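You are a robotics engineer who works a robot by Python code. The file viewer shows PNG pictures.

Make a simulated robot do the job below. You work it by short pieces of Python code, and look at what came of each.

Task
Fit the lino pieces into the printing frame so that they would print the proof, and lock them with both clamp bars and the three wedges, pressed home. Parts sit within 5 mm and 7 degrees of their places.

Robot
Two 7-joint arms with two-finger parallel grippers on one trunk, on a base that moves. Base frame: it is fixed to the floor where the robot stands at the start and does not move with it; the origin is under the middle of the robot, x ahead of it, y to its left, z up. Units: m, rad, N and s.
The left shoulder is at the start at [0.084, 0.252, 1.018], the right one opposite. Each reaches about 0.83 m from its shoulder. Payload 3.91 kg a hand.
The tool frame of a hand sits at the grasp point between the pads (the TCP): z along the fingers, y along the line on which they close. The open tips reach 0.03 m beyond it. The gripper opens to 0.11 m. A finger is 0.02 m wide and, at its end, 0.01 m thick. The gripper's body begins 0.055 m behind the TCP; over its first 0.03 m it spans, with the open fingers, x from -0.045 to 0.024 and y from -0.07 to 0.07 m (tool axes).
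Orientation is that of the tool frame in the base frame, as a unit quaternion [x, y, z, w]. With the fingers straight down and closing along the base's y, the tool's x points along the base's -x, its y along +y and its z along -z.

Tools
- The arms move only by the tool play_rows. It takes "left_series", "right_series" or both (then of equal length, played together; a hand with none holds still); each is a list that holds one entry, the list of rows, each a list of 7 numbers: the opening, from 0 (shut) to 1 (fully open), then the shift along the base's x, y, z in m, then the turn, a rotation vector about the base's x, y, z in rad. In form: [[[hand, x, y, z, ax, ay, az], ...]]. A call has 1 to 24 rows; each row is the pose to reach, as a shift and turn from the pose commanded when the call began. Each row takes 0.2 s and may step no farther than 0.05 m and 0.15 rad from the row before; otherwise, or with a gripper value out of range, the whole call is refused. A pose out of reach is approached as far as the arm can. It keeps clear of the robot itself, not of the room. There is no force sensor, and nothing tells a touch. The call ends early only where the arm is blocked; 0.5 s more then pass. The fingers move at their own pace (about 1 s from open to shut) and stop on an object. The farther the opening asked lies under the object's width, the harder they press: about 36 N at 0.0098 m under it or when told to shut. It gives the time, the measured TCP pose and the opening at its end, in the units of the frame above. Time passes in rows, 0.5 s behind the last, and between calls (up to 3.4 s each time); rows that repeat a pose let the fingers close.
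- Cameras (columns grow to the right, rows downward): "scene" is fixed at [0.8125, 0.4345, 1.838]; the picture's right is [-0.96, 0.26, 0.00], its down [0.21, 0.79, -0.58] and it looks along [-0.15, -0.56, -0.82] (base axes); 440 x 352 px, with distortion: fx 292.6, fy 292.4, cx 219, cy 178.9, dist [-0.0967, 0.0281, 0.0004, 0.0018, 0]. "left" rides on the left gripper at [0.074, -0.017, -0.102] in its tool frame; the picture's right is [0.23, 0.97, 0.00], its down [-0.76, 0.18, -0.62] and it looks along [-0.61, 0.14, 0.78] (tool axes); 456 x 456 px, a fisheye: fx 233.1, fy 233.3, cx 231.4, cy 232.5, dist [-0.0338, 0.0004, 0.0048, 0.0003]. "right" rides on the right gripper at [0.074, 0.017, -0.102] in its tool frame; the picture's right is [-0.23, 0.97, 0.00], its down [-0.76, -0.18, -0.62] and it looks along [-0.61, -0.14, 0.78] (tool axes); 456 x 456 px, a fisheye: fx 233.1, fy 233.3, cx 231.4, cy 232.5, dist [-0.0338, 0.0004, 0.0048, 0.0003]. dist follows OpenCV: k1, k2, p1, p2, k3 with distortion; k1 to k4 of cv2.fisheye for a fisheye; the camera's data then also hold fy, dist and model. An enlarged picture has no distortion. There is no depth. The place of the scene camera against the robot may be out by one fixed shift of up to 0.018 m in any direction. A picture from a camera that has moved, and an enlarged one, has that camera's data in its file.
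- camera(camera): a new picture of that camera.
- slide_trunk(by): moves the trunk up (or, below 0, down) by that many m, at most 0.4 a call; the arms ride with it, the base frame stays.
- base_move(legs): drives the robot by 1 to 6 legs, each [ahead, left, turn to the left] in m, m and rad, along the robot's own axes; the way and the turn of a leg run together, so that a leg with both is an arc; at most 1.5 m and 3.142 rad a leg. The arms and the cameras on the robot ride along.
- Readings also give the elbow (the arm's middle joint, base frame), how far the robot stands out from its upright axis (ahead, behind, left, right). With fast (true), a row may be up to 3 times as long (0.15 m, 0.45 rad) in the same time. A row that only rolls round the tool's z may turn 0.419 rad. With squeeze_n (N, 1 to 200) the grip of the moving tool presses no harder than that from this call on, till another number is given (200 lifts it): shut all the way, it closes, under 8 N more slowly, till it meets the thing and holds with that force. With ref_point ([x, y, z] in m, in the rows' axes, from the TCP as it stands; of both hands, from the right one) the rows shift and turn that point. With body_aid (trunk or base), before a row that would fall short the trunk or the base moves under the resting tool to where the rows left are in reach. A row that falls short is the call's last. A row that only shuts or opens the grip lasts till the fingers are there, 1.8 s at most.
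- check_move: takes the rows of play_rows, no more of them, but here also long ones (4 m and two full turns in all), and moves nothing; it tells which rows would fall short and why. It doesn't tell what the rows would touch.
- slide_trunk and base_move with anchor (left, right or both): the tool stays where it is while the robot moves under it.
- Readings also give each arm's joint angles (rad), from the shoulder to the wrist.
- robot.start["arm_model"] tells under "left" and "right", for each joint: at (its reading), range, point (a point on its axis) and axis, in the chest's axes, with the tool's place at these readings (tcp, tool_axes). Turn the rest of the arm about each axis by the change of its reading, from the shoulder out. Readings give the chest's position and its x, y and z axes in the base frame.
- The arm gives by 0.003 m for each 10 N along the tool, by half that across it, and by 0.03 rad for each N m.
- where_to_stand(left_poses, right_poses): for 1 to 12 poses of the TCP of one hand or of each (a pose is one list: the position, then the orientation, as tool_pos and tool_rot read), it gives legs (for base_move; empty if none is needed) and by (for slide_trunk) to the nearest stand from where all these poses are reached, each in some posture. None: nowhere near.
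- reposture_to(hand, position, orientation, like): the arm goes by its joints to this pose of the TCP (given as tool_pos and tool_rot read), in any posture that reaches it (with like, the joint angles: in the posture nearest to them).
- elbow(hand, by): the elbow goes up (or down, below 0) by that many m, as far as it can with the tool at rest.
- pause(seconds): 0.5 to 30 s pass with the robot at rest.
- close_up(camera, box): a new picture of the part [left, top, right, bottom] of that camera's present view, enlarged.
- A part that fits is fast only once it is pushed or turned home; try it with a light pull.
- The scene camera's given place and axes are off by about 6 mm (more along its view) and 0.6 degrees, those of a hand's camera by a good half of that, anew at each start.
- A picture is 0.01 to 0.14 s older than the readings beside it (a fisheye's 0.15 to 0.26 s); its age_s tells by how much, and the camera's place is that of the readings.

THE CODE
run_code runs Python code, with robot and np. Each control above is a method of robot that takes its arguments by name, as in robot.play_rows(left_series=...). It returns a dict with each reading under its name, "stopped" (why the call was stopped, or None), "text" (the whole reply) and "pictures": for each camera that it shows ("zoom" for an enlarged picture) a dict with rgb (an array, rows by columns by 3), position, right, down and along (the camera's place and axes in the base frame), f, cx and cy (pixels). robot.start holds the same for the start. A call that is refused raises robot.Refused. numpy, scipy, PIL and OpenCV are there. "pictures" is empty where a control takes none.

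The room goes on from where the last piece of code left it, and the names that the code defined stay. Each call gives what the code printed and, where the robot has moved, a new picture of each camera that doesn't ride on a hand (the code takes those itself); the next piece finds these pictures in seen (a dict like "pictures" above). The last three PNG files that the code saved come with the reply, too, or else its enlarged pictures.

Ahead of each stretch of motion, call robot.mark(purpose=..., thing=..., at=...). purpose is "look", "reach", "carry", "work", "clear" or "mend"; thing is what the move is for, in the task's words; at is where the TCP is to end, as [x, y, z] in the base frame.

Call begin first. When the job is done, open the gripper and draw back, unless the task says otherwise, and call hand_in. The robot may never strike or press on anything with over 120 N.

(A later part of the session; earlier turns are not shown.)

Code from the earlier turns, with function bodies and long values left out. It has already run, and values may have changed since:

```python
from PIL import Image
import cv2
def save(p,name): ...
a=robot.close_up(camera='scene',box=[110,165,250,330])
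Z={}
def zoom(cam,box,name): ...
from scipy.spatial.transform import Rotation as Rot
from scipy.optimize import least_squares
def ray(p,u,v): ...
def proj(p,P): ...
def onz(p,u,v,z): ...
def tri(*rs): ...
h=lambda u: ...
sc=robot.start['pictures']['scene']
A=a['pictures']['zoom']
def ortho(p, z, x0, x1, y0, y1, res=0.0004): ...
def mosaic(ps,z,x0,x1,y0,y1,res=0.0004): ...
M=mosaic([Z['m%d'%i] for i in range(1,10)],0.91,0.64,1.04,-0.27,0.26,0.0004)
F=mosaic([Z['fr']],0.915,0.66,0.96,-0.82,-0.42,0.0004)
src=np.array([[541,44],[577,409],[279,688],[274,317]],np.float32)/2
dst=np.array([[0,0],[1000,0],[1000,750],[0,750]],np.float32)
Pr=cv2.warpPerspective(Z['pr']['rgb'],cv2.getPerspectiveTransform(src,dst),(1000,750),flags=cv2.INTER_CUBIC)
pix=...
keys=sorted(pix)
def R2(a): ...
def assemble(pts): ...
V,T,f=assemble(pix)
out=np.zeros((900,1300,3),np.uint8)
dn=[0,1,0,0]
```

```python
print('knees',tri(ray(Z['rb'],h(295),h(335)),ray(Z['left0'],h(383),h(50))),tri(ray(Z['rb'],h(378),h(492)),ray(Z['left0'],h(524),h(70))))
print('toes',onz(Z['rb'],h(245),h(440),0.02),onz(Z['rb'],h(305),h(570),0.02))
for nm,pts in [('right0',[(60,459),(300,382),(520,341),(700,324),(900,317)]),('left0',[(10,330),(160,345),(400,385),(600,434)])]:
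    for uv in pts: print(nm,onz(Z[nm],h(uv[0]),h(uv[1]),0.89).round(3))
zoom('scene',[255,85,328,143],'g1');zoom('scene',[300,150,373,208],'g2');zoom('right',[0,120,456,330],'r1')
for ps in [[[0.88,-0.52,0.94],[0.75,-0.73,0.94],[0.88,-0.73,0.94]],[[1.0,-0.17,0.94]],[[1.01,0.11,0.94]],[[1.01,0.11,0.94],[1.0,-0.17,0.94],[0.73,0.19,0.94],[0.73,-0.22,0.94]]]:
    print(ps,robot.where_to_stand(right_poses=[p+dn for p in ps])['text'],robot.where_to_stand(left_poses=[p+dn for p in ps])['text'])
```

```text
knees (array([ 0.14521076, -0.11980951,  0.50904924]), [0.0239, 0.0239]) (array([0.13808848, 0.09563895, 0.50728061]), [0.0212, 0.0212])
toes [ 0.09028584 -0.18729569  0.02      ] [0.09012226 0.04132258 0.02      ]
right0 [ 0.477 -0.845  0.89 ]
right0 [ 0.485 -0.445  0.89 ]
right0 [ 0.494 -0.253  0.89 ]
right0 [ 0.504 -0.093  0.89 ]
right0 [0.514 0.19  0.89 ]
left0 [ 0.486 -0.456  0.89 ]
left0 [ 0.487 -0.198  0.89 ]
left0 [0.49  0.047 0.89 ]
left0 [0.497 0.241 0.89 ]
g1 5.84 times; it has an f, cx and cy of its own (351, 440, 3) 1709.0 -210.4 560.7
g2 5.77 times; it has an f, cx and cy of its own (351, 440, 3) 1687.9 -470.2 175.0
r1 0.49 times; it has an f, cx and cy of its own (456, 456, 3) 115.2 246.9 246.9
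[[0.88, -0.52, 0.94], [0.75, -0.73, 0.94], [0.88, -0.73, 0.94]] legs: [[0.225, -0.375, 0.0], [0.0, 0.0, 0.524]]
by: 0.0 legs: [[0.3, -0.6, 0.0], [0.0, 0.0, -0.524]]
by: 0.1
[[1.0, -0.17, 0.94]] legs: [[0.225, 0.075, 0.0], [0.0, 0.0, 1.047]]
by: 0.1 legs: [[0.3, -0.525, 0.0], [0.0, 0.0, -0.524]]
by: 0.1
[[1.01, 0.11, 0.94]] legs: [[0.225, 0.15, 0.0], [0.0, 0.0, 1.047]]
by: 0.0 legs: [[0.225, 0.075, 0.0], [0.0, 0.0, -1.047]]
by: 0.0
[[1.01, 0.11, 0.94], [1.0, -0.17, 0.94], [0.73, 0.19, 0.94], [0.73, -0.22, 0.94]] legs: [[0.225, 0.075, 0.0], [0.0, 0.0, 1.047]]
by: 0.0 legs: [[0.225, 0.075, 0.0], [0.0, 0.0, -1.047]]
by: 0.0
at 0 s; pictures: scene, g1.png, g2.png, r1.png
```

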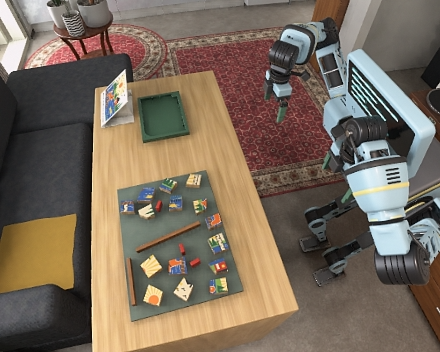

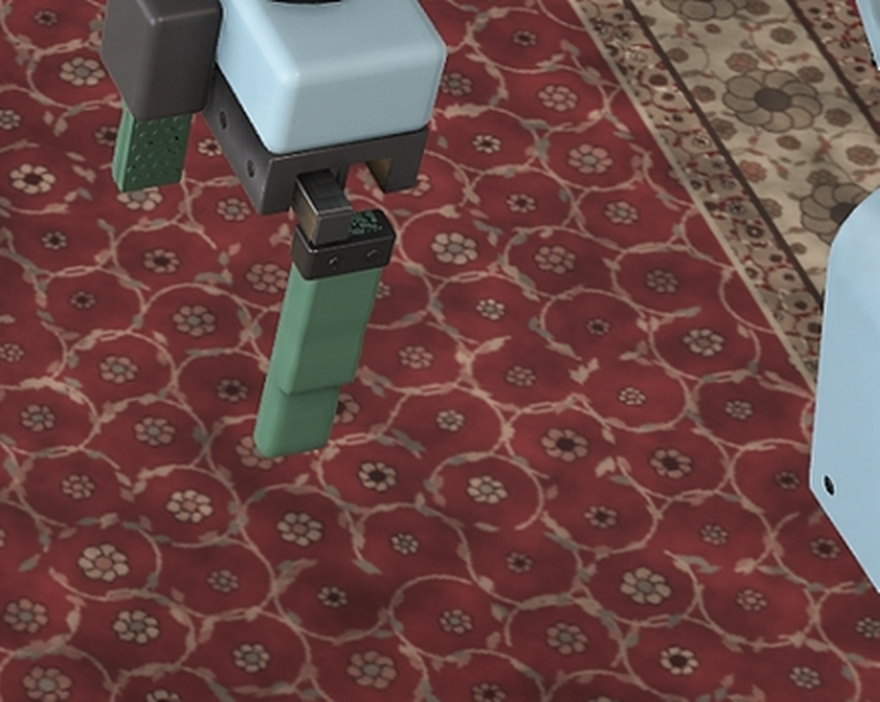

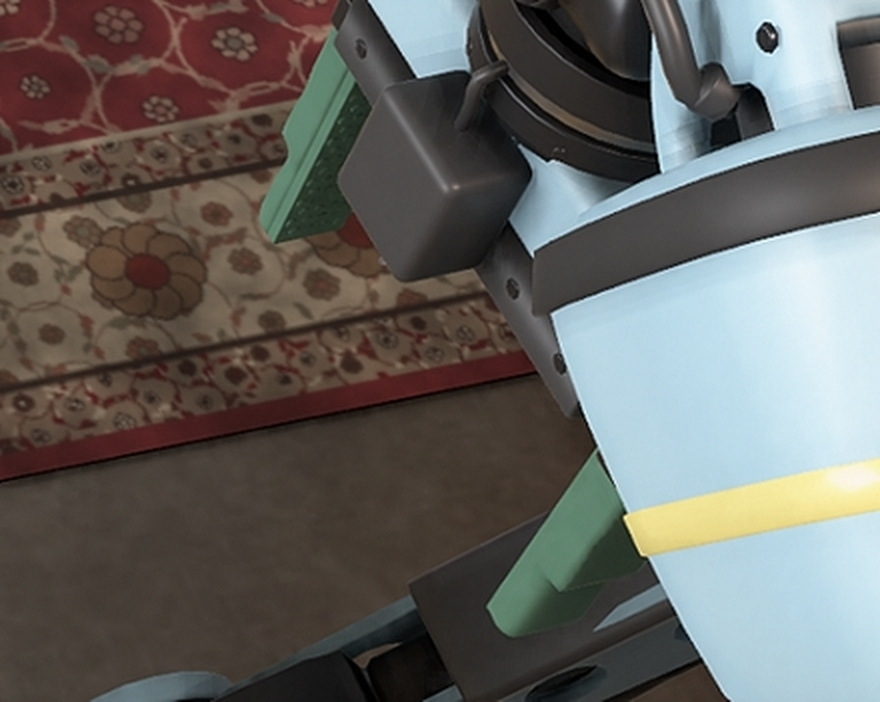

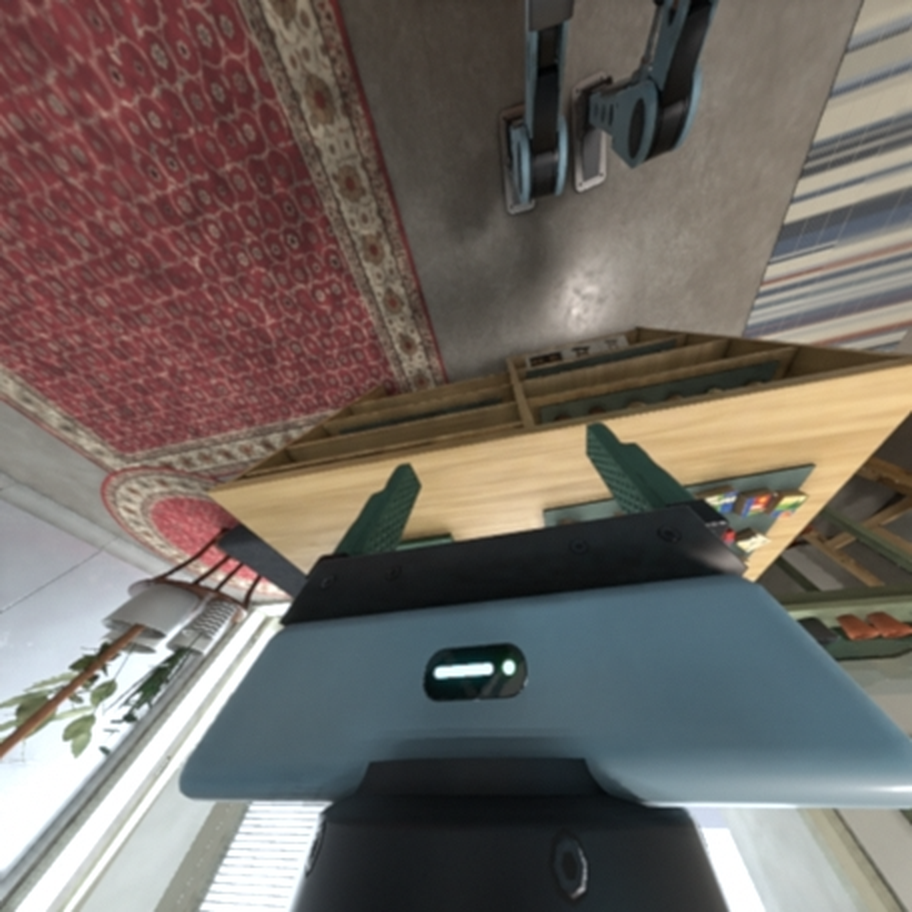

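```python
AM=robot.start['arm_model']
def fk(hand,q):
    m=AM[hand]; R=np.eye(3); t=np.zeros(3); pts=[]; axs=[]
    for i in range(7):
        p=np.array(m['point'][i]); ax=np.array(m['axis'][i]); ax=ax/np.linalg.norm(ax)
        pts.append(R@p+t); axs.append(R@ax)
        Ri=cv2.Rodrigues(ax*(q[i]-m['at'][i]))[0]
        t=R@(p-Ri@p)+t; R=R@Ri
    return R@np.array(m['tcp'])+t, R@np.array(m['tool_axes']).T, np.array(pts), np.array(axs)
CH0=np.array(robot.start['chest axes']).T
def chest(bx,by,ps,dz=0):
    Rz=Rot.from_euler('z',ps).as_matrix(); return np.array([bx,by,dz])+Rz@np.array([0.067,0.002,1.0293]),Rz@CH0
def Rdown(yaw): return Rot.from_euler('z',yaw).as_matrix()@np.diag([-1.,1,-1])
def ik(hand,C,P,Rt,q0,free7=False,it=80,marg=0.05):
    c,Rc=C; p=Rc.T@(np.array(P)-c); Rt=Rc.T@Rt; rg=np.array(AM[hand]['range']); lo=rg[:,0]+marg; hi=rg[:,1]-marg
    if free7: lo[6]=-9;hi[6]=9
    q=np.clip(np.array(q0,float),lo,hi)
    for _ in range(it):
        x,R,pts,axs=fk(hand,q); e=np.r_[p-x,0.3*cv2.Rodrigues(Rt@R.T)[0].ravel()]
        if np.linalg.norm(e)<2e-4: break
        J=np.r_[np.cross(axs,x-pts).T,0.3*axs.T]
        for _ in range(3):
            dq=J.T@np.linalg.solve(J@J.T+4e-4*np.eye(6),e)
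            bad=((q>=hi-1e-6)&(dq>0))|((q<=lo+1e-6)&(dq<0))
            if not bad.any(): break
            J[:,bad]=0
        dq*=min(1,0.3/max(np.abs(dq).max(),1e-9)); q=np.clip(q+dq,lo,hi)
    return q,np.linalg.norm(e),c+Rc@pts[3]
x,R,pts,_=fk('right',robot.start['right_joint angles']); C=chest(0,-0.0016,0); print(C[0]+C[1]@x,(C[1]@R).round(2))
tg={'fFR':[0.865,-0.71,0.95],'fR':[0.80,-0.75,0.96],'fNR':[0.72,-0.69,0.95],'sun':[0.95,0.17,0.94],'bar':[1.015,0.105,0.93],'b24':[1.0,-0.17,0.94],'tail':[0.75,0.195,0.94],'near':[0.72,-0.1,0.94]}
for ps in [0,20,35,50,60,75]:
  a_=np.radians(ps)
  bx=0.49-0.025-max(0.2*np.cos(a_)+0.16*np.sin(a_),0)
  for sy in [-0.15,-0.22,-0.29]:
    by=sy-(0.084*np.sin(a_)-0.252*np.cos(a_)); C=chest(bx,by,a_)
    out=[]
    for k,P in tg.items():
        q,e,el=ik('right',C,P,Rdown(0),robot.start['right_joint angles'],free7=True); out.append('%s %.0f/%.2f'%(k,e*1000,q[3]))
    print(ps,round(bx,3),round(by,3),out)
```

```text
[ 0.41154049 -0.28036206  1.13443499] [[-1.  0.  0.]
 [ 0.  1.  0.]
 [-0.  0. -1.]]
0 0.265 0.102 ['fFR 120/0.38', 'fR 111/0.38', 'fNR 25/0.08', 'sun 298/1.50', 'bar 280/1.34', 'b24 88/1.06', 'tail 241/1.90', 'near 0/2.02']
0 0.265 0.032 ['fFR 75/0.38', 'fR 62/0.38', 'fNR 0/0.80', 'sun 360/1.54', 'bar 338/1.40', 'b24 113/1.19', 'tail 312/1.90', 'near 0/1.97']
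0 0.265 -0.038 ['fFR 33/0.38', 'fR 21/0.31', 'fNR 0/1.21', 'sun 422/1.58', 'bar 397/1.45', 'b24 165/1.24', 'tail 380/1.91', 'near 72/1.96']
20 0.222 0.058 ['fFR 92/0.14', 'fR 86/0.27', 'fNR 4/0.19', 'sun 141/1.27', 'bar 132/1.07', 'b24 0/0.67', 'tail 114/1.73', 'near 0/2.16']
20 0.222 -0.012 ['fFR 50/0.35', 'fR 39/0.31', 'fNR 0/1.00', 'sun 212/1.28', 'bar 172/1.17', 'b24 7/0.74', 'tail 191/1.69', 'near 0/2.10']
20 0.222 -0.082 ['fFR 6/0.19', 'fR 0/0.52', 'fNR 0/1.36', 'sun 280/1.30', 'bar 241/1.18', 'b24 37/0.90', 'tail 266/1.67', 'near 0/1.99']
35 0.209 0.008 ['fFR 70/0.19', 'fR 68/0.19', 'fNR 0/0.58', 'sun 51/1.04', 'bar 42/0.81', 'b24 0/1.00', 'tail 20/1.65', 'near 0/2.28']
35 0.209 -0.062 ['fFR 26/0.19', 'fR 20/0.19', 'fNR 0/1.14', 'sun 101/1.12', 'bar 88/0.90', 'b24 0/0.99', 'tail 86/1.60', 'near 0/2.21']
35 0.209 -0.132 ['fFR 0/0.67', 'fR 0/0.82', 'fNR 0/1.47', 'sun 156/1.18', 'bar 134/0.99', 'b24 0/0.91', 'tail 166/1.53', 'near 0/2.10']
50 0.214 -0.052 ['fFR 52/0.13', 'fR 55/0.11', 'fNR 0/0.80', 'sun 0/0.95', 'bar 0/0.73', 'b24 0/1.26', 'tail 0/1.72', 'near 0/2.40']
50 0.214 -0.122 ['fFR 5/0.19', 'fR 2/0.19', 'fNR 0/1.27', 'sun 27/0.85', 'bar 18/0.58', 'b24 0/1.25', 'tail 4/1.47', 'near 0/2.33']
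50 0.214 -0.192 ['fFR 0/0.94', 'fR 0/1.02', 'fNR 0/1.58', 'sun 85/0.89', 'bar 62/0.69', 'b24 0/1.18', 'tail 73/1.40', 'near 0/2.21']
60 0.226 -0.097 ['fFR 43/0.38', 'fR 42/0.45', 'fNR 14/0.75', 'sun 0/1.11', 'bar 0/0.95', 'b24 0/1.40', 'tail 0/1.78', 'near 5/2.46']
60 0.226 -0.167 ['fFR 0/0.55', 'fR 0/0.57', 'fNR 60/0.89', 'sun 0/0.76', 'bar 0/0.59', 'b24 0/1.39', 'tail 0/1.52', 'near 0/2.41']
60 0.226 -0.237 ['fFR 0/1.08', 'fR 1/1.12', 'fNR 95/1.15', 'sun 39/0.71', 'bar 27/0.45', 'b24 0/1.33', 'tail 25/1.28', 'near 0/2.28']
75 0.259 -0.166 ['fFR 25/0.08', 'fR 36/0.38', 'fNR 46/0.08', 'sun 0/1.30', 'bar 0/1.18', 'b24 0/1.59', 'tail 0/1.87', 'near 33/2.46']
75 0.259 -0.236 ['fFR 15/0.63', 'fR 23/0.37', 'fNR 101/0.08', 'sun 0/1.01', 'bar 0/0.93', 'b24 0/1.58', 'tail 0/1.61', 'near 11/2.46']
75 0.259 -0.306 ['fFR 54/0.78', 'fR 74/0.40', 'fNR 139/1.34', 'sun 0/0.43', 'bar 0/0.37', 'b24 0/1.52', 'tail 0/1.29', 'near 0/2.37']
at 0 s; pictures: none, as the robot has not moved
```

```python
def qd(yaw): return Rot.from_matrix(Rdown(yaw)).as_quat().tolist()
import time
for hand in ['left','right']:
  for ks in [list(tg),['fFR','fR','fNR','b24','tail','near'],['fFR','fNR','sun','tail','near']]:
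    r=robot.where_to_stand(**{hand+'_poses':[tg[k]+qd(0) for k in ks]}); print(hand,ks,r['text'].replace('\n',' '))
for ps in [-35,-45,-55,-65]:
  a_=np.radians(ps)
  bx=0.49-0.025-max(0.2*np.cos(a_)-0.16*np.sin(a_),0)
  for sy in [-0.2,-0.25,-0.30,-0.35]:
    by=sy-(0.084*np.sin(a_)+0.252*np.cos(a_)); C=chest(bx,by,a_)
    out=[]
    for k,P in tg.items():
        q,e,el=ik('left',C,P,Rdown(0),[2.0,0.6,-1.1,1.2,2.2,-1.5,0],free7=True); out.append('%s %.0f/%.2f'%(k,e*1000,q[3]))
    print(ps,round(bx,3),round(by,3),out)
```

```text
left ['fFR', 'fR', 'fNR', 'sun', 'bar', 'b24', 'tail', 'near'] legs: None by: None
left ['fFR', 'fR', 'fNR', 'b24', 'tail', 'near'] legs: [[0.3, -0.525, 0.0], [0.0, 0.0, -0.524]] by: 0.1
left ['fFR', 'fNR', 'sun', 'tail', 'near'] legs: None by: None
right ['fFR', 'fR', 'fNR', 'sun', 'bar', 'b24', 'tail', 'near'] legs: None by: None
right ['fFR', 'fR', 'fNR', 'b24', 'tail', 'near'] legs: [[0.225, -0.375, 0.0], [0.0, 0.0, 1.571]] by: 0.1
right ['fFR', 'fNR', 'sun', 'tail', 'near'] legs: None by: None
-35 0.209 -0.358 ['fFR 41/0.08', 'fR 34/0.38', 'fNR 0/1.03', 'sun 8/0.19', 'bar 29/0.08', 'b24 0/1.02', 'tail 0/1.43', 'near 0/2.25']
-35 0.209 -0.408 ['fFR 7/0.19', 'fR 0/0.33', 'fNR 0/1.30', 'sun 35/0.28', 'bar 50/0.08', 'b24 0/0.98', 'tail 0/1.20', 'near 0/2.18']
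-35 0.209 -0.458 ['fFR 0/0.77', 'fR 0/0.90', 'fNR 0/1.52', 'sun 61/0.08', 'bar 77/0.30', 'b24 0/0.91', 'tail 0/0.90', 'near 0/2.09']
-35 0.209 -0.508 ['fFR 0/1.05', 'fR 0/1.17', 'fNR 0/1.70', 'sun 89/0.23', 'bar 95/0.30', 'b24 0/0.79', 'tail 1/0.19', 'near 0/1.98']
-45 0.21 -0.319 ['fFR 27/0.10', 'fR 22/0.38', 'fNR 0/1.12', 'sun 0/0.56', 'bar 6/0.19', 'b24 0/1.20', 'tail 0/1.51', 'near 0/2.33']
-45 0.21 -0.369 ['fFR 0/0.53', 'fR 0/0.64', 'fNR 0/1.38', 'sun 16/0.19', 'bar 27/0.19', 'b24 0/1.16', 'tail 0/1.29', 'near 0/2.26']
-45 0.21 -0.419 ['fFR 0/0.94', 'fR 0/1.03', 'fNR 0/1.59', 'sun 44/0.19', 'bar 50/0.19', 'b24 0/1.10', 'tail 0/1.02', 'near 0/2.17']
-45 0.21 -0.469 ['fFR 0/1.18', 'fR 0/1.28', 'fNR 0/1.77', 'sun 73/0.19', 'bar 76/0.19', 'b24 0/1.01', 'tail 0/0.57', 'near 0/2.05']
-55 0.219 -0.276 ['fFR 11/0.27', 'fR 9/0.23', 'fNR 0/1.20', 'sun 0/0.82', 'bar 0/0.63', 'b24 0/1.35', 'tail 36/1.42', 'near 0/2.41']
-55 0.219 -0.326 ['fFR 0/0.76', 'fR 0/0.81', 'fNR 0/1.45', 'sun 0/0.24', 'bar 9/0.19', 'b24 0/1.32', 'tail 21/1.26', 'near 2/2.33']
-55 0.219 -0.376 ['fFR 0/1.08', 'fR 0/1.14', 'fNR 0/1.65', 'sun 29/0.19', 'bar 33/0.19', 'b24 0/1.27', 'tail 0/1.11', 'near 32/2.19']
-55 0.219 -0.426 ['fFR 0/1.30', 'fR 0/1.37', 'fNR 0/1.83', 'sun 59/0.29', 'bar 59/0.19', 'b24 0/1.18', 'tail 0/0.73', 'near 55/2.01']
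-65 0.235 -0.23 ['fFR 0/0.39', 'fR 0/0.34', 'fNR 0/1.27', 'sun 0/0.99', 'bar 0/0.87', 'b24 0/1.49', 'tail 108/1.03', 'near 23/2.46']
-65 0.235 -0.28 ['fFR 0/0.92', 'fR 0/0.93', 'fNR 0/1.51', 'sun 0/0.67', 'bar 0/0.55', 'b24 0/1.46', 'tail 83/0.82', 'near 64/2.36']
-65 0.235 -0.33 ['fFR 0/1.20', 'fR 0/1.23', 'fNR 0/1.71', 'sun 14/0.25', 'bar 16/0.20', 'b24 0/1.41', 'tail 52/0.70', 'near 102/2.21']
-65 0.235 -0.38 ['fFR 0/1.41', 'fR 0/1.46', 'fNR 0/1.89', 'sun 48/0.43', 'bar 46/0.38', 'b24 0/1.33', 'tail 16/0.64', 'near 132/1.97']
at 0 s; pictures: scene
```

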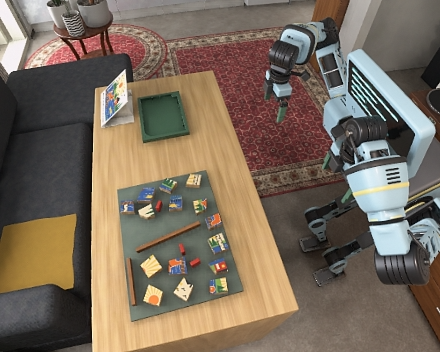

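```python
robot.mark(purpose='reach',thing='lino piece with the cut corner',at=[0.93,-0.13,1.05])
r=robot.slide_trunk(by=0.15); print(r['text']); last=r
zoom('scene',[250,130,440,300],'rb2'); zoom('left',[60,0,400,200],'lk'); zoom('right',[100,0,420,200],'rk')
```

```text
time: 2.4
left_tool_pos: [0.3589, 0.0728, 1.2963]
left_tool_rot: [0.0, 1.0, 0.0, 0.0]
left_grip_width: 0.11
left_joint angles: [2.525, 0.358, -1.206, 1.663, 2.187, -2.012, 1.545]
left_elbow: [0.3273, 0.3421, 1.3373]
right_tool_pos: [0.4124, -0.2817, 1.2842]
right_tool_rot: [0.0, 1.0, 0.0, 0.0]
right_grip_width: 0.1101
right_joint angles: [0.141, 2.482, 0.7, 1.682, 2.461, -1.656, 0.614]
right_elbow: [0.1509, -0.44, 1.4212]
trunk travel left (down, up): [-0.428, 0.086]
robot x, y, heading: [0.0002, -0.0016, 0.001]
stands out: [0.464, 0.28, 0.414, 0.522]
chest position: [0.0383, 0.0003, 1.1727]
chest axes: [[0.9144, 0.0001, -0.4048], [0.0, 1.0, 0.0001], [0.4048, -0.0001, 0.9144]]
rb2 1.95 times; it has an f, cx and cy of its own (351, 440, 3) 570.2 -34.4 100.3
lk 0.46 times; it has an f, cx and cy of its own (456, 456, 3) 106.3 227.8 227.8
rk 0.46 times; it has an f, cx and cy of its own (456, 456, 3) 106.3 227.8 227.8
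at 2 s; pictures: scene, rb2.png, lk.png, rk.png
```

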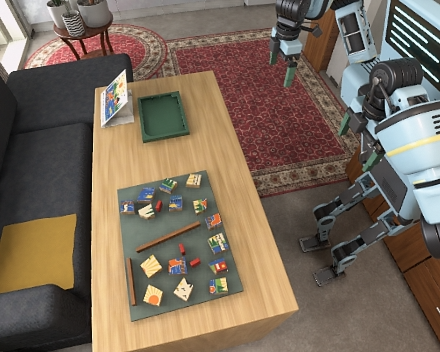

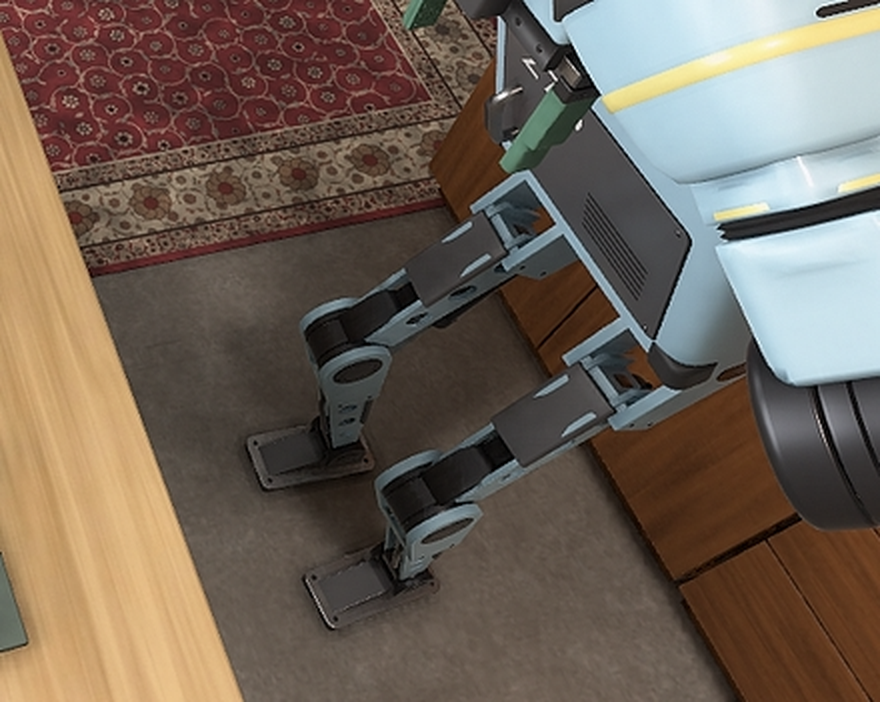

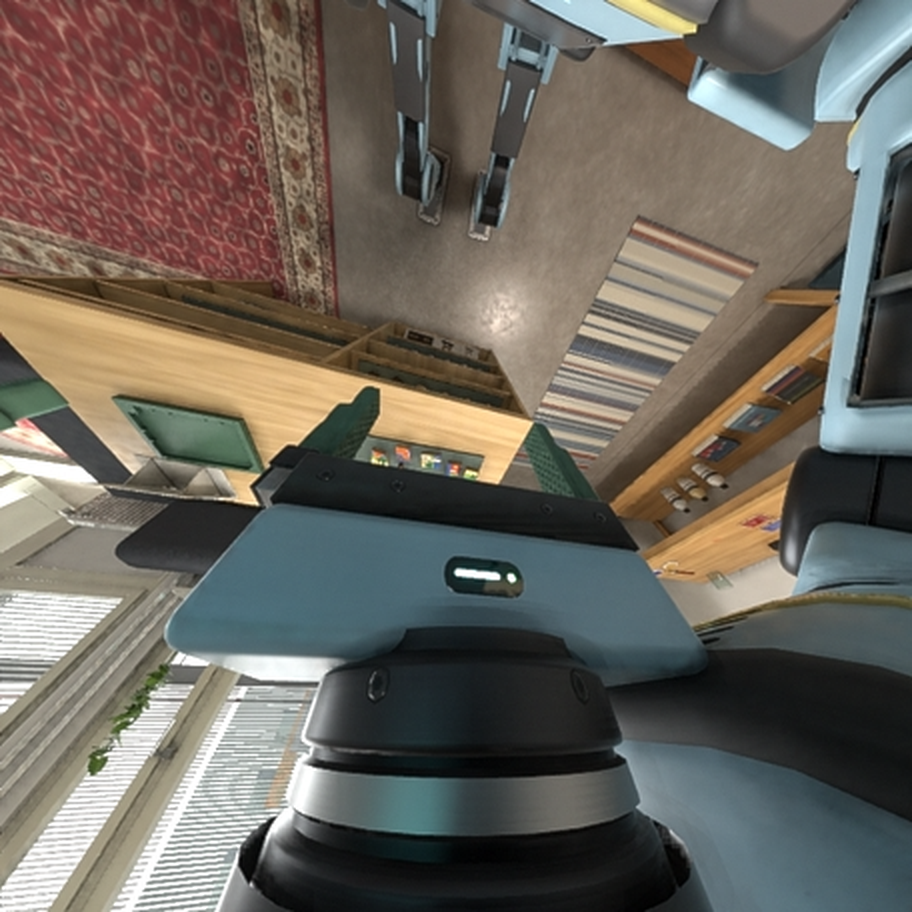

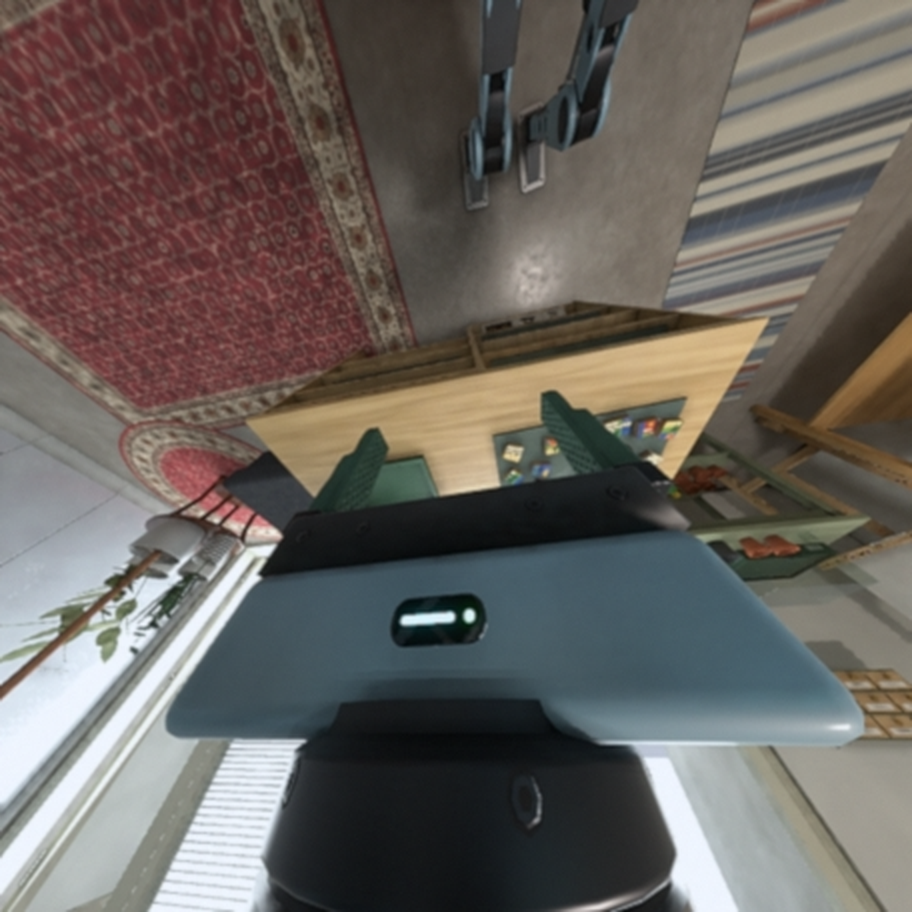

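```python
print('knees',tri(ray(Z['rb2'],h(345),h(340)),ray(Z['lk'],h(413),h(175)),ray(Z['rk'],h(490),h(152))),tri(ray(Z['rb2'],h(425),h(497)),ray(Z['lk'],h(491),h(205)),ray(Z['rk'],h(583),h(118))))
for c in ['left','right']:
    r=robot.camera(camera=c); p=r['pictures'][c]; Z[c+'1']=p
def zoomat(cam,P,size,name,p=None,show=True):
    if p is None: p=robot.camera(camera=cam)['pictures'][cam]
    u,v=proj(p,P); H,W=p['rgb'].shape[:2]; sw=size; sh=size*H/W
    l=int(round(np.clip(u-sw/2,0,W-sw))); t=int(round(np.clip(v-sh/2,0,H-sh)))
    q=robot.close_up(camera=cam,box=[l,t,int(l+sw),int(round(t+sh))])['pictures']['zoom']; Z[name]=q
    if show:
        im=Image.fromarray(np.asarray(q['rgb']).astype(np.uint8)); im.resize((im.width*2,im.height*2),Image.LANCZOS).save(name+'.png')
    return q
for cam,P,s,n in [('left',[0.8,-0.6,0.9],76,'l_fr'),('left',[0.7,0.08,0.9],110,'l_mat'),('right',[0.72,-0.17,0.9],76,'r_mat')]:
    q=zoomat(cam,P,s,n); print({k:v for k,v in q.items() if k!='rgb'})
```

```text
knees (array([ 0.09091549, -0.11615892,  0.49015593]), [0.0061, 0.0105, 0.0073]) (array([0.09436004, 0.10482565, 0.49008067]), [0.0048, 0.0093, 0.0057])
{'position': array([0.285 , 0.0557, 1.3972]), 'right': array([-0.2282,  0.9736,  0.0015]), 'down': array([0.7614, 0.1775, 0.6234]), 'along': array([ 0.6067,  0.1434, -0.7819]), 'f': 517.0, 'cx': 871.6, 'cy': 264.6, 'age_s': 0.206}
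{'position': array([0.285 , 0.0557, 1.3972]), 'right': array([-0.2282,  0.9736,  0.0015]), 'down': array([0.7614, 0.1775, 0.6234]), 'along': array([ 0.6067,  0.1434, -0.7819]), 'f': 903.0, 'cx': 335.8, 'cy': 212.7, 'age_s': 0.206}
{'position': array([ 0.3388, -0.263 ,  1.3858]), 'right': array([ 2.272e-01,  9.739e-01, -8.000e-04]), 'down': array([ 0.7631, -0.1775,  0.6214]), 'along': array([ 0.605 , -0.1418, -0.7835]), 'f': 1230.2, 'cx': -151.9, 'cy': 289.8, 'age_s': 0.223}
at 2 s; pictures: l_fr.png, l_mat.png, r_mat.png
```

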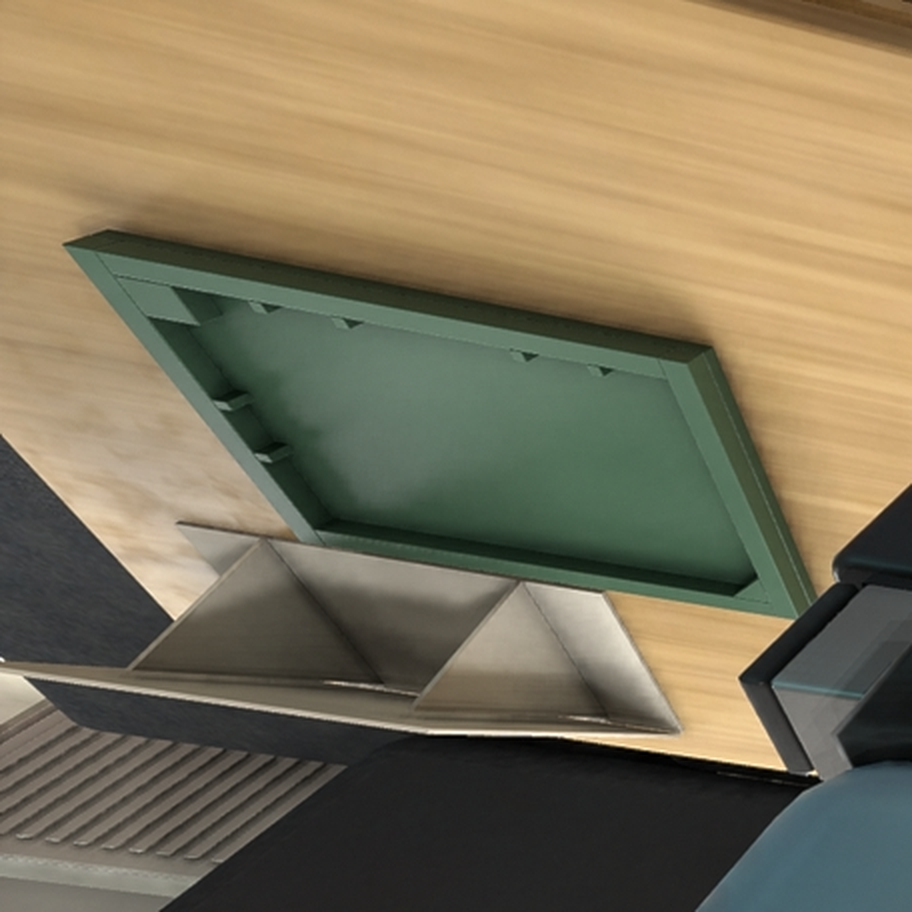

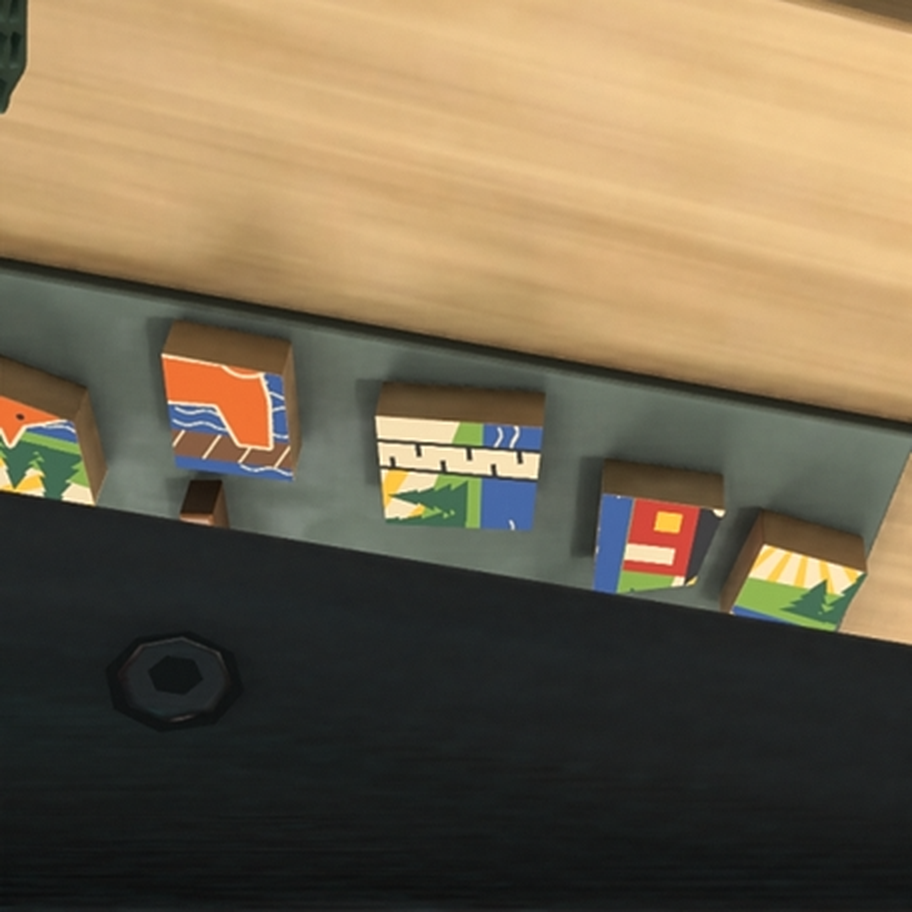

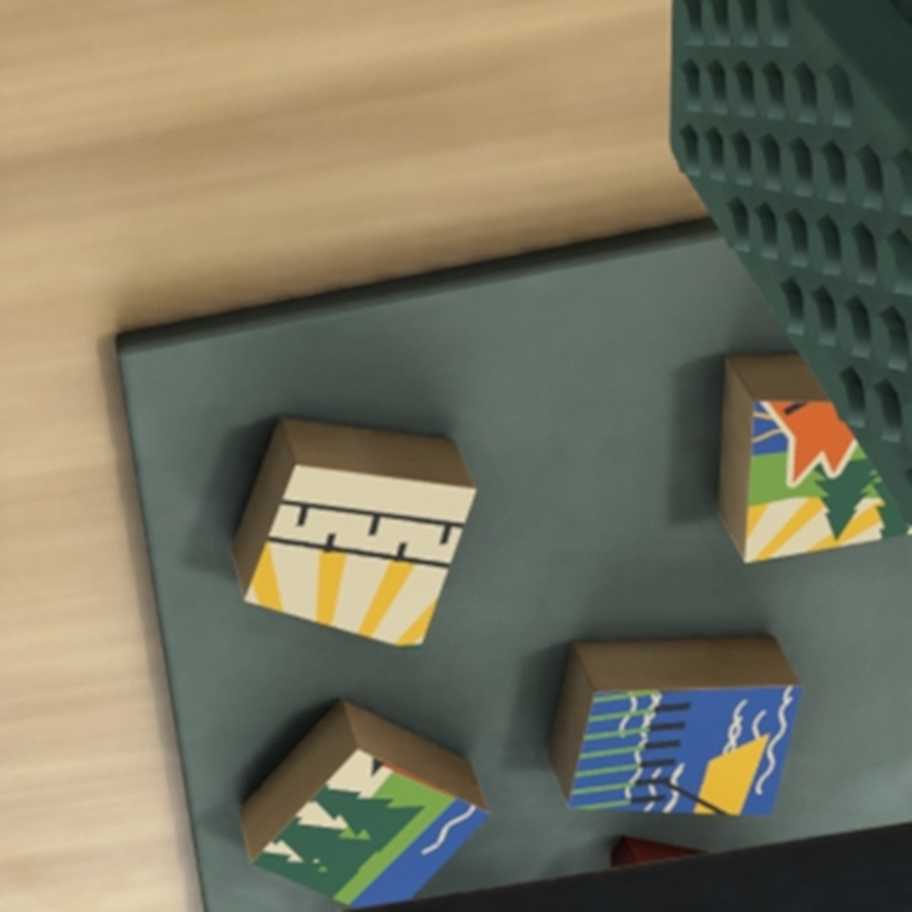

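```python
def Mpt(c,r_,z=0.91): return np.array([1.04-r_*.0004,0.26-c*.0004,z])
def Fpt(c,r_,z=0.915): return np.array([0.96-r_*.0004,-0.42-c*.0004,z])
SP=np.array(sc['position'])
def sray(P): d=P-SP; return SP,d/np.linalg.norm(d)
cor=[('top',Mpt(1243,844),'r_mat',(296,465)),('top',Mpt(1135,803),'r_mat',(475,489)),('top',Mpt(1175,677),'r_mat',(421,645)),('top',Mpt(1282,745),'r_mat',(246,600)),
('top',Mpt(1063,613),'r_mat',(594,691)),('top',Mpt(930,590),'r_mat',(801,686)),('top',Mpt(945,474),'r_mat',(772,815)),('top',Mpt(1082,512),'r_mat',(569,808)),('top',Mpt(969,702),'r_mat',(746,562)),('top',Mpt(1219,599),'r_mat',(360,750)),
('top',Mpt(788,898),'l_mat',(162,353)),('top',Mpt(660,776),'l_mat',(293,480)),('top',Mpt(596,871),'l_mat',(376,416)),('top',Mpt(445,890),'l_mat',(543,426)),('top',Mpt(435,767),'l_mat',(532,531)),('top',Mpt(378,828),'l_mat',(601,494)),('top',Mpt(215,799),'l_mat',(764,545)),('top',Mpt(108,785),'l_mat',(865,573)),
('fr',Fpt(874,667),'l_fr',(64,244)),('fr',Fpt(141,653),'l_fr',(688,363)),('fr',Fpt(150,137),'l_fr',(797,618)),('fr',Fpt(847,185),'l_fr',(315,531))]
for k,P,n,uv in cor: print(k,*[np.round(v,4) for v in tri(sray(P),ray(Z[n],h(uv[0]),h(uv[1])))])
print('proof top',tri(ray(Z['pr'],h(577),h(409)),ray(Z['l_fr'],h(430),h(732))),tri(ray(Z['pr'],h(541),h(44)),ray(Z['l_fr'],h(0),h(662))))
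CH0=np.array(last['chest axes']).T
def chest(bx,by,ps,dz=0):
    Rz=Rot.from_euler('z',ps).as_matrix(); return np.array([bx,by,dz])+Rz@np.array([0.0383,0.002,1.1727]),Rz@CH0
for ps in [-25,-35,-45,-55]:
  a_=np.radians(ps)
  bx=0.485-0.03-(0.092*np.cos(a_)-0.16*np.sin(a_)+0.055*np.cos(a_))
  for sy in [-0.22,-0.26,-0.30]:
    by=sy-(0.056*np.sin(a_)+0.252*np.cos(a_)); C=chest(bx,by,a_)
    out=[]
    for k,P in tg.items():
        q,e,el=ik('left',C,P,Rdown(0),[2.0,0.6,-1.1,1.2,2.2,-1.5,0],free7=True); out.append('%s %.0f/%.2f'%(k,e*1000,q[3]))
    print(ps,round(bx,3),round(by,3),out)
for ks in [list(tg),['fFR','fNR','sun','tail','near']]:
    r=robot.where_to_stand(left_poses=[tg[k]+qd(0) for k in ks]); print(ks,r['text'].replace('\n',' '))
```

```text
top [ 0.6985 -0.2116  0.9311] [0.0109 0.0109]
top [ 0.7147 -0.1712  0.9301] [0.01 0.01]
top [ 0.7632 -0.1862  0.9282] [0.0116 0.0116]
top [ 0.7371 -0.2266  0.9302] [0.0113 0.0113]
top [ 0.7885 -0.1442  0.9268] [0.0108 0.0108]
top [ 0.7978 -0.0936  0.9264] [0.0099 0.0099]
top [ 0.8431 -0.0989  0.926 ] [0.0104 0.0104]
top [ 0.8281 -0.1509  0.9272] [0.011 0.011]
top [ 0.7537 -0.1084  0.9272] [0.01 0.01]
top [ 0.7941 -0.2029  0.9288] [0.0114 0.0114]
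top [ 0.6777 -0.0397  0.9128] [0.0131 0.0131]
top [0.7256 0.0091 0.9102] [0.0126 0.0126]
top [0.6878 0.0347 0.9124] [0.012 0.012]
top [0.6798 0.0926 0.9106] [0.0108 0.0108]
top [0.7288 0.0973 0.9109] [0.0113 0.0113]
top [0.7047 0.1189 0.9112] [0.0102 0.0102]
top [0.7159 0.1827 0.9099] [0.0096 0.0096]
top [0.7215 0.224  0.9083] [0.0086 0.0086]
fr [ 0.6962 -0.7601  0.8966] [0.0206 0.0206]
fr [ 0.6987 -0.465   0.9001] [0.0186 0.0186]
fr [ 0.9061 -0.4742  0.895 ] [0.0182 0.0182]
fr [ 0.8888 -0.7466  0.8986] [0.0206 0.0206]
proof top (array([ 0.93541679, -0.61774772,  0.99918443]), [0.0197, 0.0197]) (array([ 0.93127516, -0.84494121,  1.00118959]), [0.0315, 0.0315])
-25 0.254 -0.425 ['fFR 23/0.38', 'fR 14/0.32', 'fNR 0/1.19', 'sun 20/0.08', 'bar 40/0.38', 'b24 0/1.00', 'tail 0/1.37', 'near 0/2.25']
-25 0.254 -0.465 ['fFR 0/0.39', 'fR 0/0.65', 'fNR 0/1.39', 'sun 43/0.08', 'bar 58/0.41', 'b24 0/0.96', 'tail 0/1.17', 'near 0/2.19']
-25 0.254 -0.505 ['fFR 0/0.81', 'fR 0/0.96', 'fNR 0/1.56', 'sun 66/0.08', 'bar 76/0.44', 'b24 0/0.90', 'tail 0/0.93', 'near 0/2.11']
-35 0.243 -0.394 ['fFR 9/0.22', 'fR 2/0.19', 'fNR 0/1.27', 'sun 3/0.19', 'bar 21/0.08', 'b24 0/1.16', 'tail 0/1.44', 'near 0/2.32']
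-35 0.243 -0.434 ['fFR 0/0.68', 'fR 0/0.81', 'fNR 0/1.46', 'sun 24/0.19', 'bar 43/0.31', 'b24 0/1.13', 'tail 0/1.26', 'near 0/2.26']
-35 0.243 -0.474 ['fFR 0/0.96', 'fR 0/1.08', 'fNR 0/1.62', 'sun 46/0.19', 'bar 64/0.28', 'b24 0/1.08', 'tail 0/1.03', 'near 0/2.18']
-45 0.238 -0.359 ['fFR 0/0.42', 'fR 0/0.55', 'fNR 0/1.34', 'sun 0/0.61', 'bar 3/0.19', 'b24 0/1.30', 'tail 0/1.51', 'near 0/2.40']
-45 0.238 -0.399 ['fFR 0/0.85', 'fR 0/0.93', 'fNR 0/1.52', 'sun 10/0.19', 'bar 21/0.19', 'b24 0/1.27', 'tail 0/1.33', 'near 0/2.33']
-45 0.238 -0.439 ['fFR 0/1.08', 'fR 0/1.17', 'fNR 0/1.68', 'sun 32/0.19', 'bar 40/0.19', 'b24 0/1.22', 'tail 0/1.11', 'near 0/2.25']
-55 0.24 -0.319 ['fFR 0/0.67', 'fR 0/0.73', 'fNR 0/1.40', 'sun 0/0.82', 'bar 0/0.63', 'b24 0/1.43', 'tail 46/1.32', 'near 0/2.46']
-55 0.24 -0.359 ['fFR 0/0.98', 'fR 0/1.04', 'fNR 0/1.58', 'sun 0/0.45', 'bar 5/0.19', 'b24 0/1.40', 'tail 28/1.22', 'near 13/2.38']
-55 0.24 -0.399 ['fFR 0/1.19', 'fR 0/1.26', 'fNR 0/1.74', 'sun 19/0.19', 'bar 25/0.19', 'b24 0/1.35', 'tail 4/1.16', 'near 10/2.30']
['fFR', 'fR', 'fNR', 'sun', 'bar', 'b24', 'tail', 'near'] legs: None by: None
['fFR', 'fNR', 'sun', 'tail', 'near'] legs: None by: None
at 2 s; pictures: scene
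```

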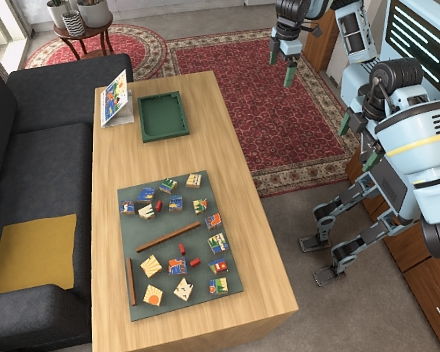

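```python
def adj(p,d):
    # d: 3 shift + 3 rot, in the camera's own axes
    q=dict(p); Rc=np.stack([p['right'],p['down'],p['along']],1); U,_,Vt=np.linalg.svd(Rc); Rc=U@Vt
    Rn=Rc@cv2.Rodrigues(np.array(d[3:],float))[0]
    q['position']=np.array(p['position'])+Rc@np.array(d[:3]); q['right'],q['down'],q['along']=Rn.T; return q
obs=[]  # (point id, picture name, cam, u, v)
P0=[];grp=[]
for k,P,n,uv in cor:
    i=len(P0);P0.append(P);grp.append(k); u,v=proj(Z['fr'],P)
    obs+=[(i,'fr','scene',u,v),(i,n,'left' if n[0]=='l' else 'right',h(uv[0]),h(uv[1]))]
def addp(g,P,*o):
    i=len(P0);P0.append(np.array(P,float));grp.append(g)
    for n,c,u,v in o: obs.append((i,n,c,h(u),h(v)))
addp('x',[.93,-.62,1.0],('pr','scene',577,409),('l_fr','left',430,732))
addp('x',[.93,-.62,1.0],('pr','scene',541,44),('l_fr','left',0,662))
addp('x',[.93,-.62,.9],('pr','scene',279,688),('l_fr','left',682,733))
def resb(x):
    D={'scene':x[:6],'left':x[6:12],'right':x[12:18]}; zt={'top':x[18],'fr':x[19]}; P=x[20:].reshape(-1,3)
    cams={n:adj(Z[n],D[c]) for _,n,c,_,_ in obs}; r=[]
    for i,n,c,u,v in obs[:-2]: r+=list((proj(cams[n],P[i])-[u,v])/0.7)
    for i,g in enumerate(grp):
        if g in zt: r.append((P[i,2]-zt[g])/0.0003)
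    r+=list(P[-1]-P0[-1])
    r+=list(x[:3]/0.011)+list(x[3:6]/0.008)+list(x[6:9]/0.0025)+list(x[9:12]/0.004)+list(x[12:15]/0.0025)+list(x[15:18]/0.004)
    return np.array(r)
o=least_squares(resb,np.r_[np.zeros(18),.91,.91,np.ravel(P0)],x_scale=0.003)
np.set_printoptions(suppress=True,linewidth=160)
print(o.x[:18].reshape(3,6).round(4),o.x[18:20],o.cost,np.sqrt(np.diag(np.linalg.inv(o.jac.T@o.jac)))[:20].round(4))
print(o.x[20:].reshape(-1,3).round(4))
CAL={'scene':o.x[:6].copy(),'left':o.x[6:12].copy(),'right':o.x[12:18].copy()}
zt=o.x[18]
for uv in [(298,309),(213,70.5)]: print(onz(adj(sc,CAL['scene']),*uv,zt-0.024))
for nm,c,pts in [('right0','right',[(60,459),(300,382),(520,341),(700,324),(900,317)]),('left0','left',[(10,330),(160,345),(400,385),(600,434)])]:
    for uv in pts: print(nm,onz(adj(Z[nm],CAL[c]),h(uv[0]),h(uv[1]),zt-0.024).round(3))
```

```text
[[-0.0092  0.0011  0.0192 -0.0186  0.0162 -0.0155]
 [ 0.0019  0.0008 -0.0004 -0.01   -0.0061 -0.0005]
 [-0.0013  0.0001  0.      0.0005  0.0019 -0.0038]] [0.91447889 0.90099278] 270.5544401452364 [0.0056 0.0046 0.0073 0.0036 0.0042 0.003  0.0022 0.0021 0.0021 0.0029 0.0028 0.0026 0.0023 0.0021 0.0021 0.0032 0.0034 0.003  0.0054 0.0061]
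[[ 0.6999 -0.2032  0.9146]
 [ 0.7159 -0.1623  0.9147]
 [ 0.7635 -0.1769  0.9143]
 [ 0.7383 -0.2181  0.9145]
 [ 0.7884 -0.1346  0.9143]
 [ 0.7975 -0.0838  0.9145]
 [ 0.8423 -0.089   0.9145]
 [ 0.8278 -0.1412  0.9145]
 [ 0.7538 -0.0988  0.9144]
 [ 0.7946 -0.1936  0.9145]
 [ 0.6776 -0.0299  0.9145]
 [ 0.7245  0.0188  0.9143]
 [ 0.6878  0.0435  0.9146]
 [ 0.6798  0.1009  0.9143]
 [ 0.7279  0.1055  0.9146]
 [ 0.7043  0.1268  0.9146]
 [ 0.7151  0.1898  0.9145]
 [ 0.7204  0.2308  0.9144]
 [ 0.6911 -0.7268  0.9009]
 [ 0.6959 -0.4456  0.9011]
 [ 0.8966 -0.4486  0.9009]
 [ 0.8782 -0.7145  0.9011]
 [ 0.9244 -0.5897  1.0009]
 [ 0.9214 -0.8073  1.0009]
 [ 0.93   -0.62    0.9   ]]
[0.52631575 0.33413261 0.89047889]
[ 0.48596489 -0.85727232  0.89047889]
right0 [ 0.479 -0.846  0.89 ]
right0 [ 0.485 -0.445  0.89 ]
right0 [ 0.493 -0.254  0.89 ]
right0 [ 0.502 -0.094  0.89 ]
right0 [0.511 0.188 0.89 ]
left0 [ 0.491 -0.461  0.89 ]
left0 [ 0.492 -0.2    0.89 ]
left0 [0.495 0.047 0.89 ]
left0 [0.503 0.242 0.89 ]
at 2 s; pictures: none, as the robot has not moved
```

```python
def scpt(P,z):  # a point found with the raw scene camera -> adjusted
    u,v=proj(Z['fr'],P); return onz(adj(Z['fr'],CAL['scene']),u,v,z)
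tg={}
for k in keys:
    c=np.mean(pix[k],0); tg[str(k)]=scpt(Mpt(*c),0.9145)+[0,0,0.025]
tg['short']=scpt(Mpt(385,64),0.91)+[0,0,0.025]; tg['long']=scpt(Mpt(683,420),0.91)+[0,0,0.025]
for n,uv in dict(f00=(240,240),f04=(715,250),f24=(720,500),fs=(790,380),fw=(620,610)).items(): tg[n]=scpt(Fpt(*uv),0.905)+[0,0,0.035]
for k,P in tg.items(): print(k,P.round(3))
for ps,bx,by in [(-45,.25,-.35),(-45,.25,-.33),(-50,.25,-.33),(-50,.25,-.31),(-55,.25,-.30)]:
    C=chest(bx,by,np.radians(ps)); out=[]
    for k,P in tg.items():
        best=min([ik('left',C,P,Rdown(0),s,free7=True) for s in ([2.0,0.6,-1.1,1.2,2.2,-1.5,0],[1.5,1.2,-0.6,1.2,2.2,-1.5,0])],key=lambda t:t[1]); q,e,el=best
        if e>0.001 or q[3]<0.9: out.append('%s %.0f/%.2f'%(k,e*1000,q[3]))
    print(ps,bx,by,out)
```

```text
(0, 0) [ 0.922 -0.096  0.939]
(0, 1) [0.845 0.192 0.94 ]
(0, 2) [0.932 0.098 0.94 ]
(0, 3) [0.938 0.188 0.94 ]
(0, 4) [ 0.729 -0.19   0.94 ]
(1, 0) [ 0.827 -0.192  0.94 ]
(1, 1) [0.726 0.151 0.94 ]
(1, 2) [ 0.732 -0.076  0.94 ]
(1, 3) [0.743 0.208 0.94 ]
(1, 4) [0.708 0.075 0.94 ]
(2, 0) [ 0.814 -0.112  0.94 ]
(2, 1) [ 0.911 -0.171  0.94 ]
(2, 2) [0.853 0.118 0.94 ]
(2, 3) [ 0.702 -0.006  0.94 ]
(2, 4) [ 0.985 -0.138  0.94 ]
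short [1.001 0.125 0.935]
long [0.863 0.009 0.935]
f00 [ 0.857 -0.477  0.94 ]
f04 [ 0.853 -0.656  0.94 ]
f24 [ 0.757 -0.66   0.94 ]
fs [ 0.803 -0.685  0.94 ]
fw [ 0.714 -0.624  0.94 ]
-45 0.25 -0.35 ['(0, 3) 0/0.76', '(0, 4) 6/2.46', '(2, 3) 2/2.31', 'short 0/0.59']
-45 0.25 -0.33 ['(0, 3) 0/0.89', '(0, 4) 7/2.46', 'short 0/0.73', 'f04 0/0.88']
-50 0.25 -0.33 ['(0, 3) 0/0.85', '(0, 4) 16/2.46', '(2, 3) 11/2.33', 'short 0/0.72']
-50 0.25 -0.31 ['(0, 4) 17/2.46', '(1, 4) 2/2.17', '(2, 3) 13/2.37', 'short 0/0.83']
-55 0.25 -0.3 ['(0, 4) 24/2.46', '(1, 2) 1/2.45', '(1, 4) 11/2.15', '(2, 3) 16/2.38', 'short 0/0.86']
at 2 s; pictures: none, as the robot has not moved
```

```python
for ps,bx,by in [(-45,.235,-.335),(-42,.24,-.345),(-45,.225,-.335),(-40,.24,-.35)]:
    C=chest(bx,by,np.radians(ps)); out=[]
    for k in ['(0, 3)','(0, 4)','(2, 3)','(1, 2)','(1, 4)','(1, 3)','short','f04','fs','fw']:
      for dz in [0,0.05]:
        P=tg[k]+[0,0,dz]
        best=min([ik('left',C,P,Rdown(0),s,free7=True,marg=0.03) for s in ([2.0,0.6,-1.1,1.2,2.2,-1.5,0],[1.5,1.2,-0.6,1.2,2.2,-1.5,0])],key=lambda t:t[1]); q,e,el=best
        if dz==0: out.append('%s %.0f/%.2f'%(k,e*1000,q[3]))
        else: out[-1]+=' %.0f/%.2f'%(e*1000,q[3])
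        if dz==0 and ps==-42: print(k,q.round(2),el.round(2))
    print(ps,bx,by,out)
```

```text
-45 0.235 -0.335 ['(0, 3) 0/0.74 0/0.75', '(0, 4) 0/2.44 0/2.45', '(2, 3) 0/2.31 0/2.32', '(1, 2) 0/2.35 0/2.35', '(1, 4) 0/2.10 11/2.07', '(1, 3) 0/1.56 0/1.56', 'short 0/0.51 0/0.53', 'f04 0/0.83 0/0.84', 'fs 0/0.90 0/0.91', 'fw 0/1.54 0/1.54']
(0, 3) [ 1.69  1.74 -1.58  0.73  1.84 -1.41 -0.3 ] [0.66 0.07 1.17]
(0, 4) [ 1.73  1.87 -1.5   2.43  1.49 -1.4   1.3 ] [0.62 0.09 1.18]
(2, 3) [ 0.78  2.47 -1.41  2.31  1.98 -0.5   0.41] [0.55 0.03 1.39]
(1, 2) [ 0.69  2.38 -1.13  2.34  1.86 -0.59  0.76] [0.58 0.02 1.38]
(1, 4) [ 0.95  2.46 -1.6   2.09  2.13 -0.61  0.05] [0.52 0.06 1.37]
(1, 3) [ 1.17  2.33 -1.76  1.56  2.29 -0.87 -0.37] [0.52 0.1  1.31]
short [ 1.67  1.48 -1.41  0.47  1.7  -1.47 -0.28] [0.72 0.01 1.15]
f04 [ 1.98  0.26 -1.7   0.8   1.66 -1.47  1.27] [ 0.73 -0.37  1.16]
fs [ 1.99  0.2  -1.71  0.88  1.66 -1.46  1.41] [ 0.72 -0.39  1.16]
fw [ 1.68  0.4  -1.23  1.53  1.28 -1.76  1.78] [ 0.75 -0.32  1.08]
-42 0.24 -0.345 ['(0, 3) 0/0.73 0/0.73', '(0, 4) 0/2.43 0/2.44', '(2, 3) 0/2.31 0/2.31', '(1, 2) 0/2.34 0/2.35', '(1, 4) 0/2.09 0/2.10', '(1, 3) 0/1.56 0/1.56', 'short 0/0.47 0/0.50', 'f04 0/0.80 0/0.81', 'fs 0/0.88 0/0.89', 'fw 0/1.53 0/1.53']
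-45 0.225 -0.335 ['(0, 3) 0/0.64 0/0.65', '(0, 4) 0/2.41 0/2.41', '(2, 3) 0/2.28 0/2.29', '(1, 2) 0/2.31 0/2.32', '(1, 4) 0/2.07 3/2.07', '(1, 3) 0/1.53 0/1.54', 'short 1/0.19 0/0.28', 'f04 0/0.76 0/0.77', 'fs 0/0.85 0/0.86', 'fw 0/1.51 0/1.52']
-40 0.24 -0.35 ['(0, 3) 0/0.69 0/0.70', '(0, 4) 0/2.41 0/2.42', '(2, 3) 0/2.30 0/2.30', '(1, 2) 0/2.33 0/2.33', '(1, 4) 0/2.08 0/2.09', '(1, 3) 0/1.55 0/1.56', 'short 0/0.38 0/0.42', 'f04 0/0.74 0/0.75', 'fs 0/0.83 0/0.84', 'fw 0/1.50 0/1.51']
at 2 s; pictures: none, as the robot has not moved
```

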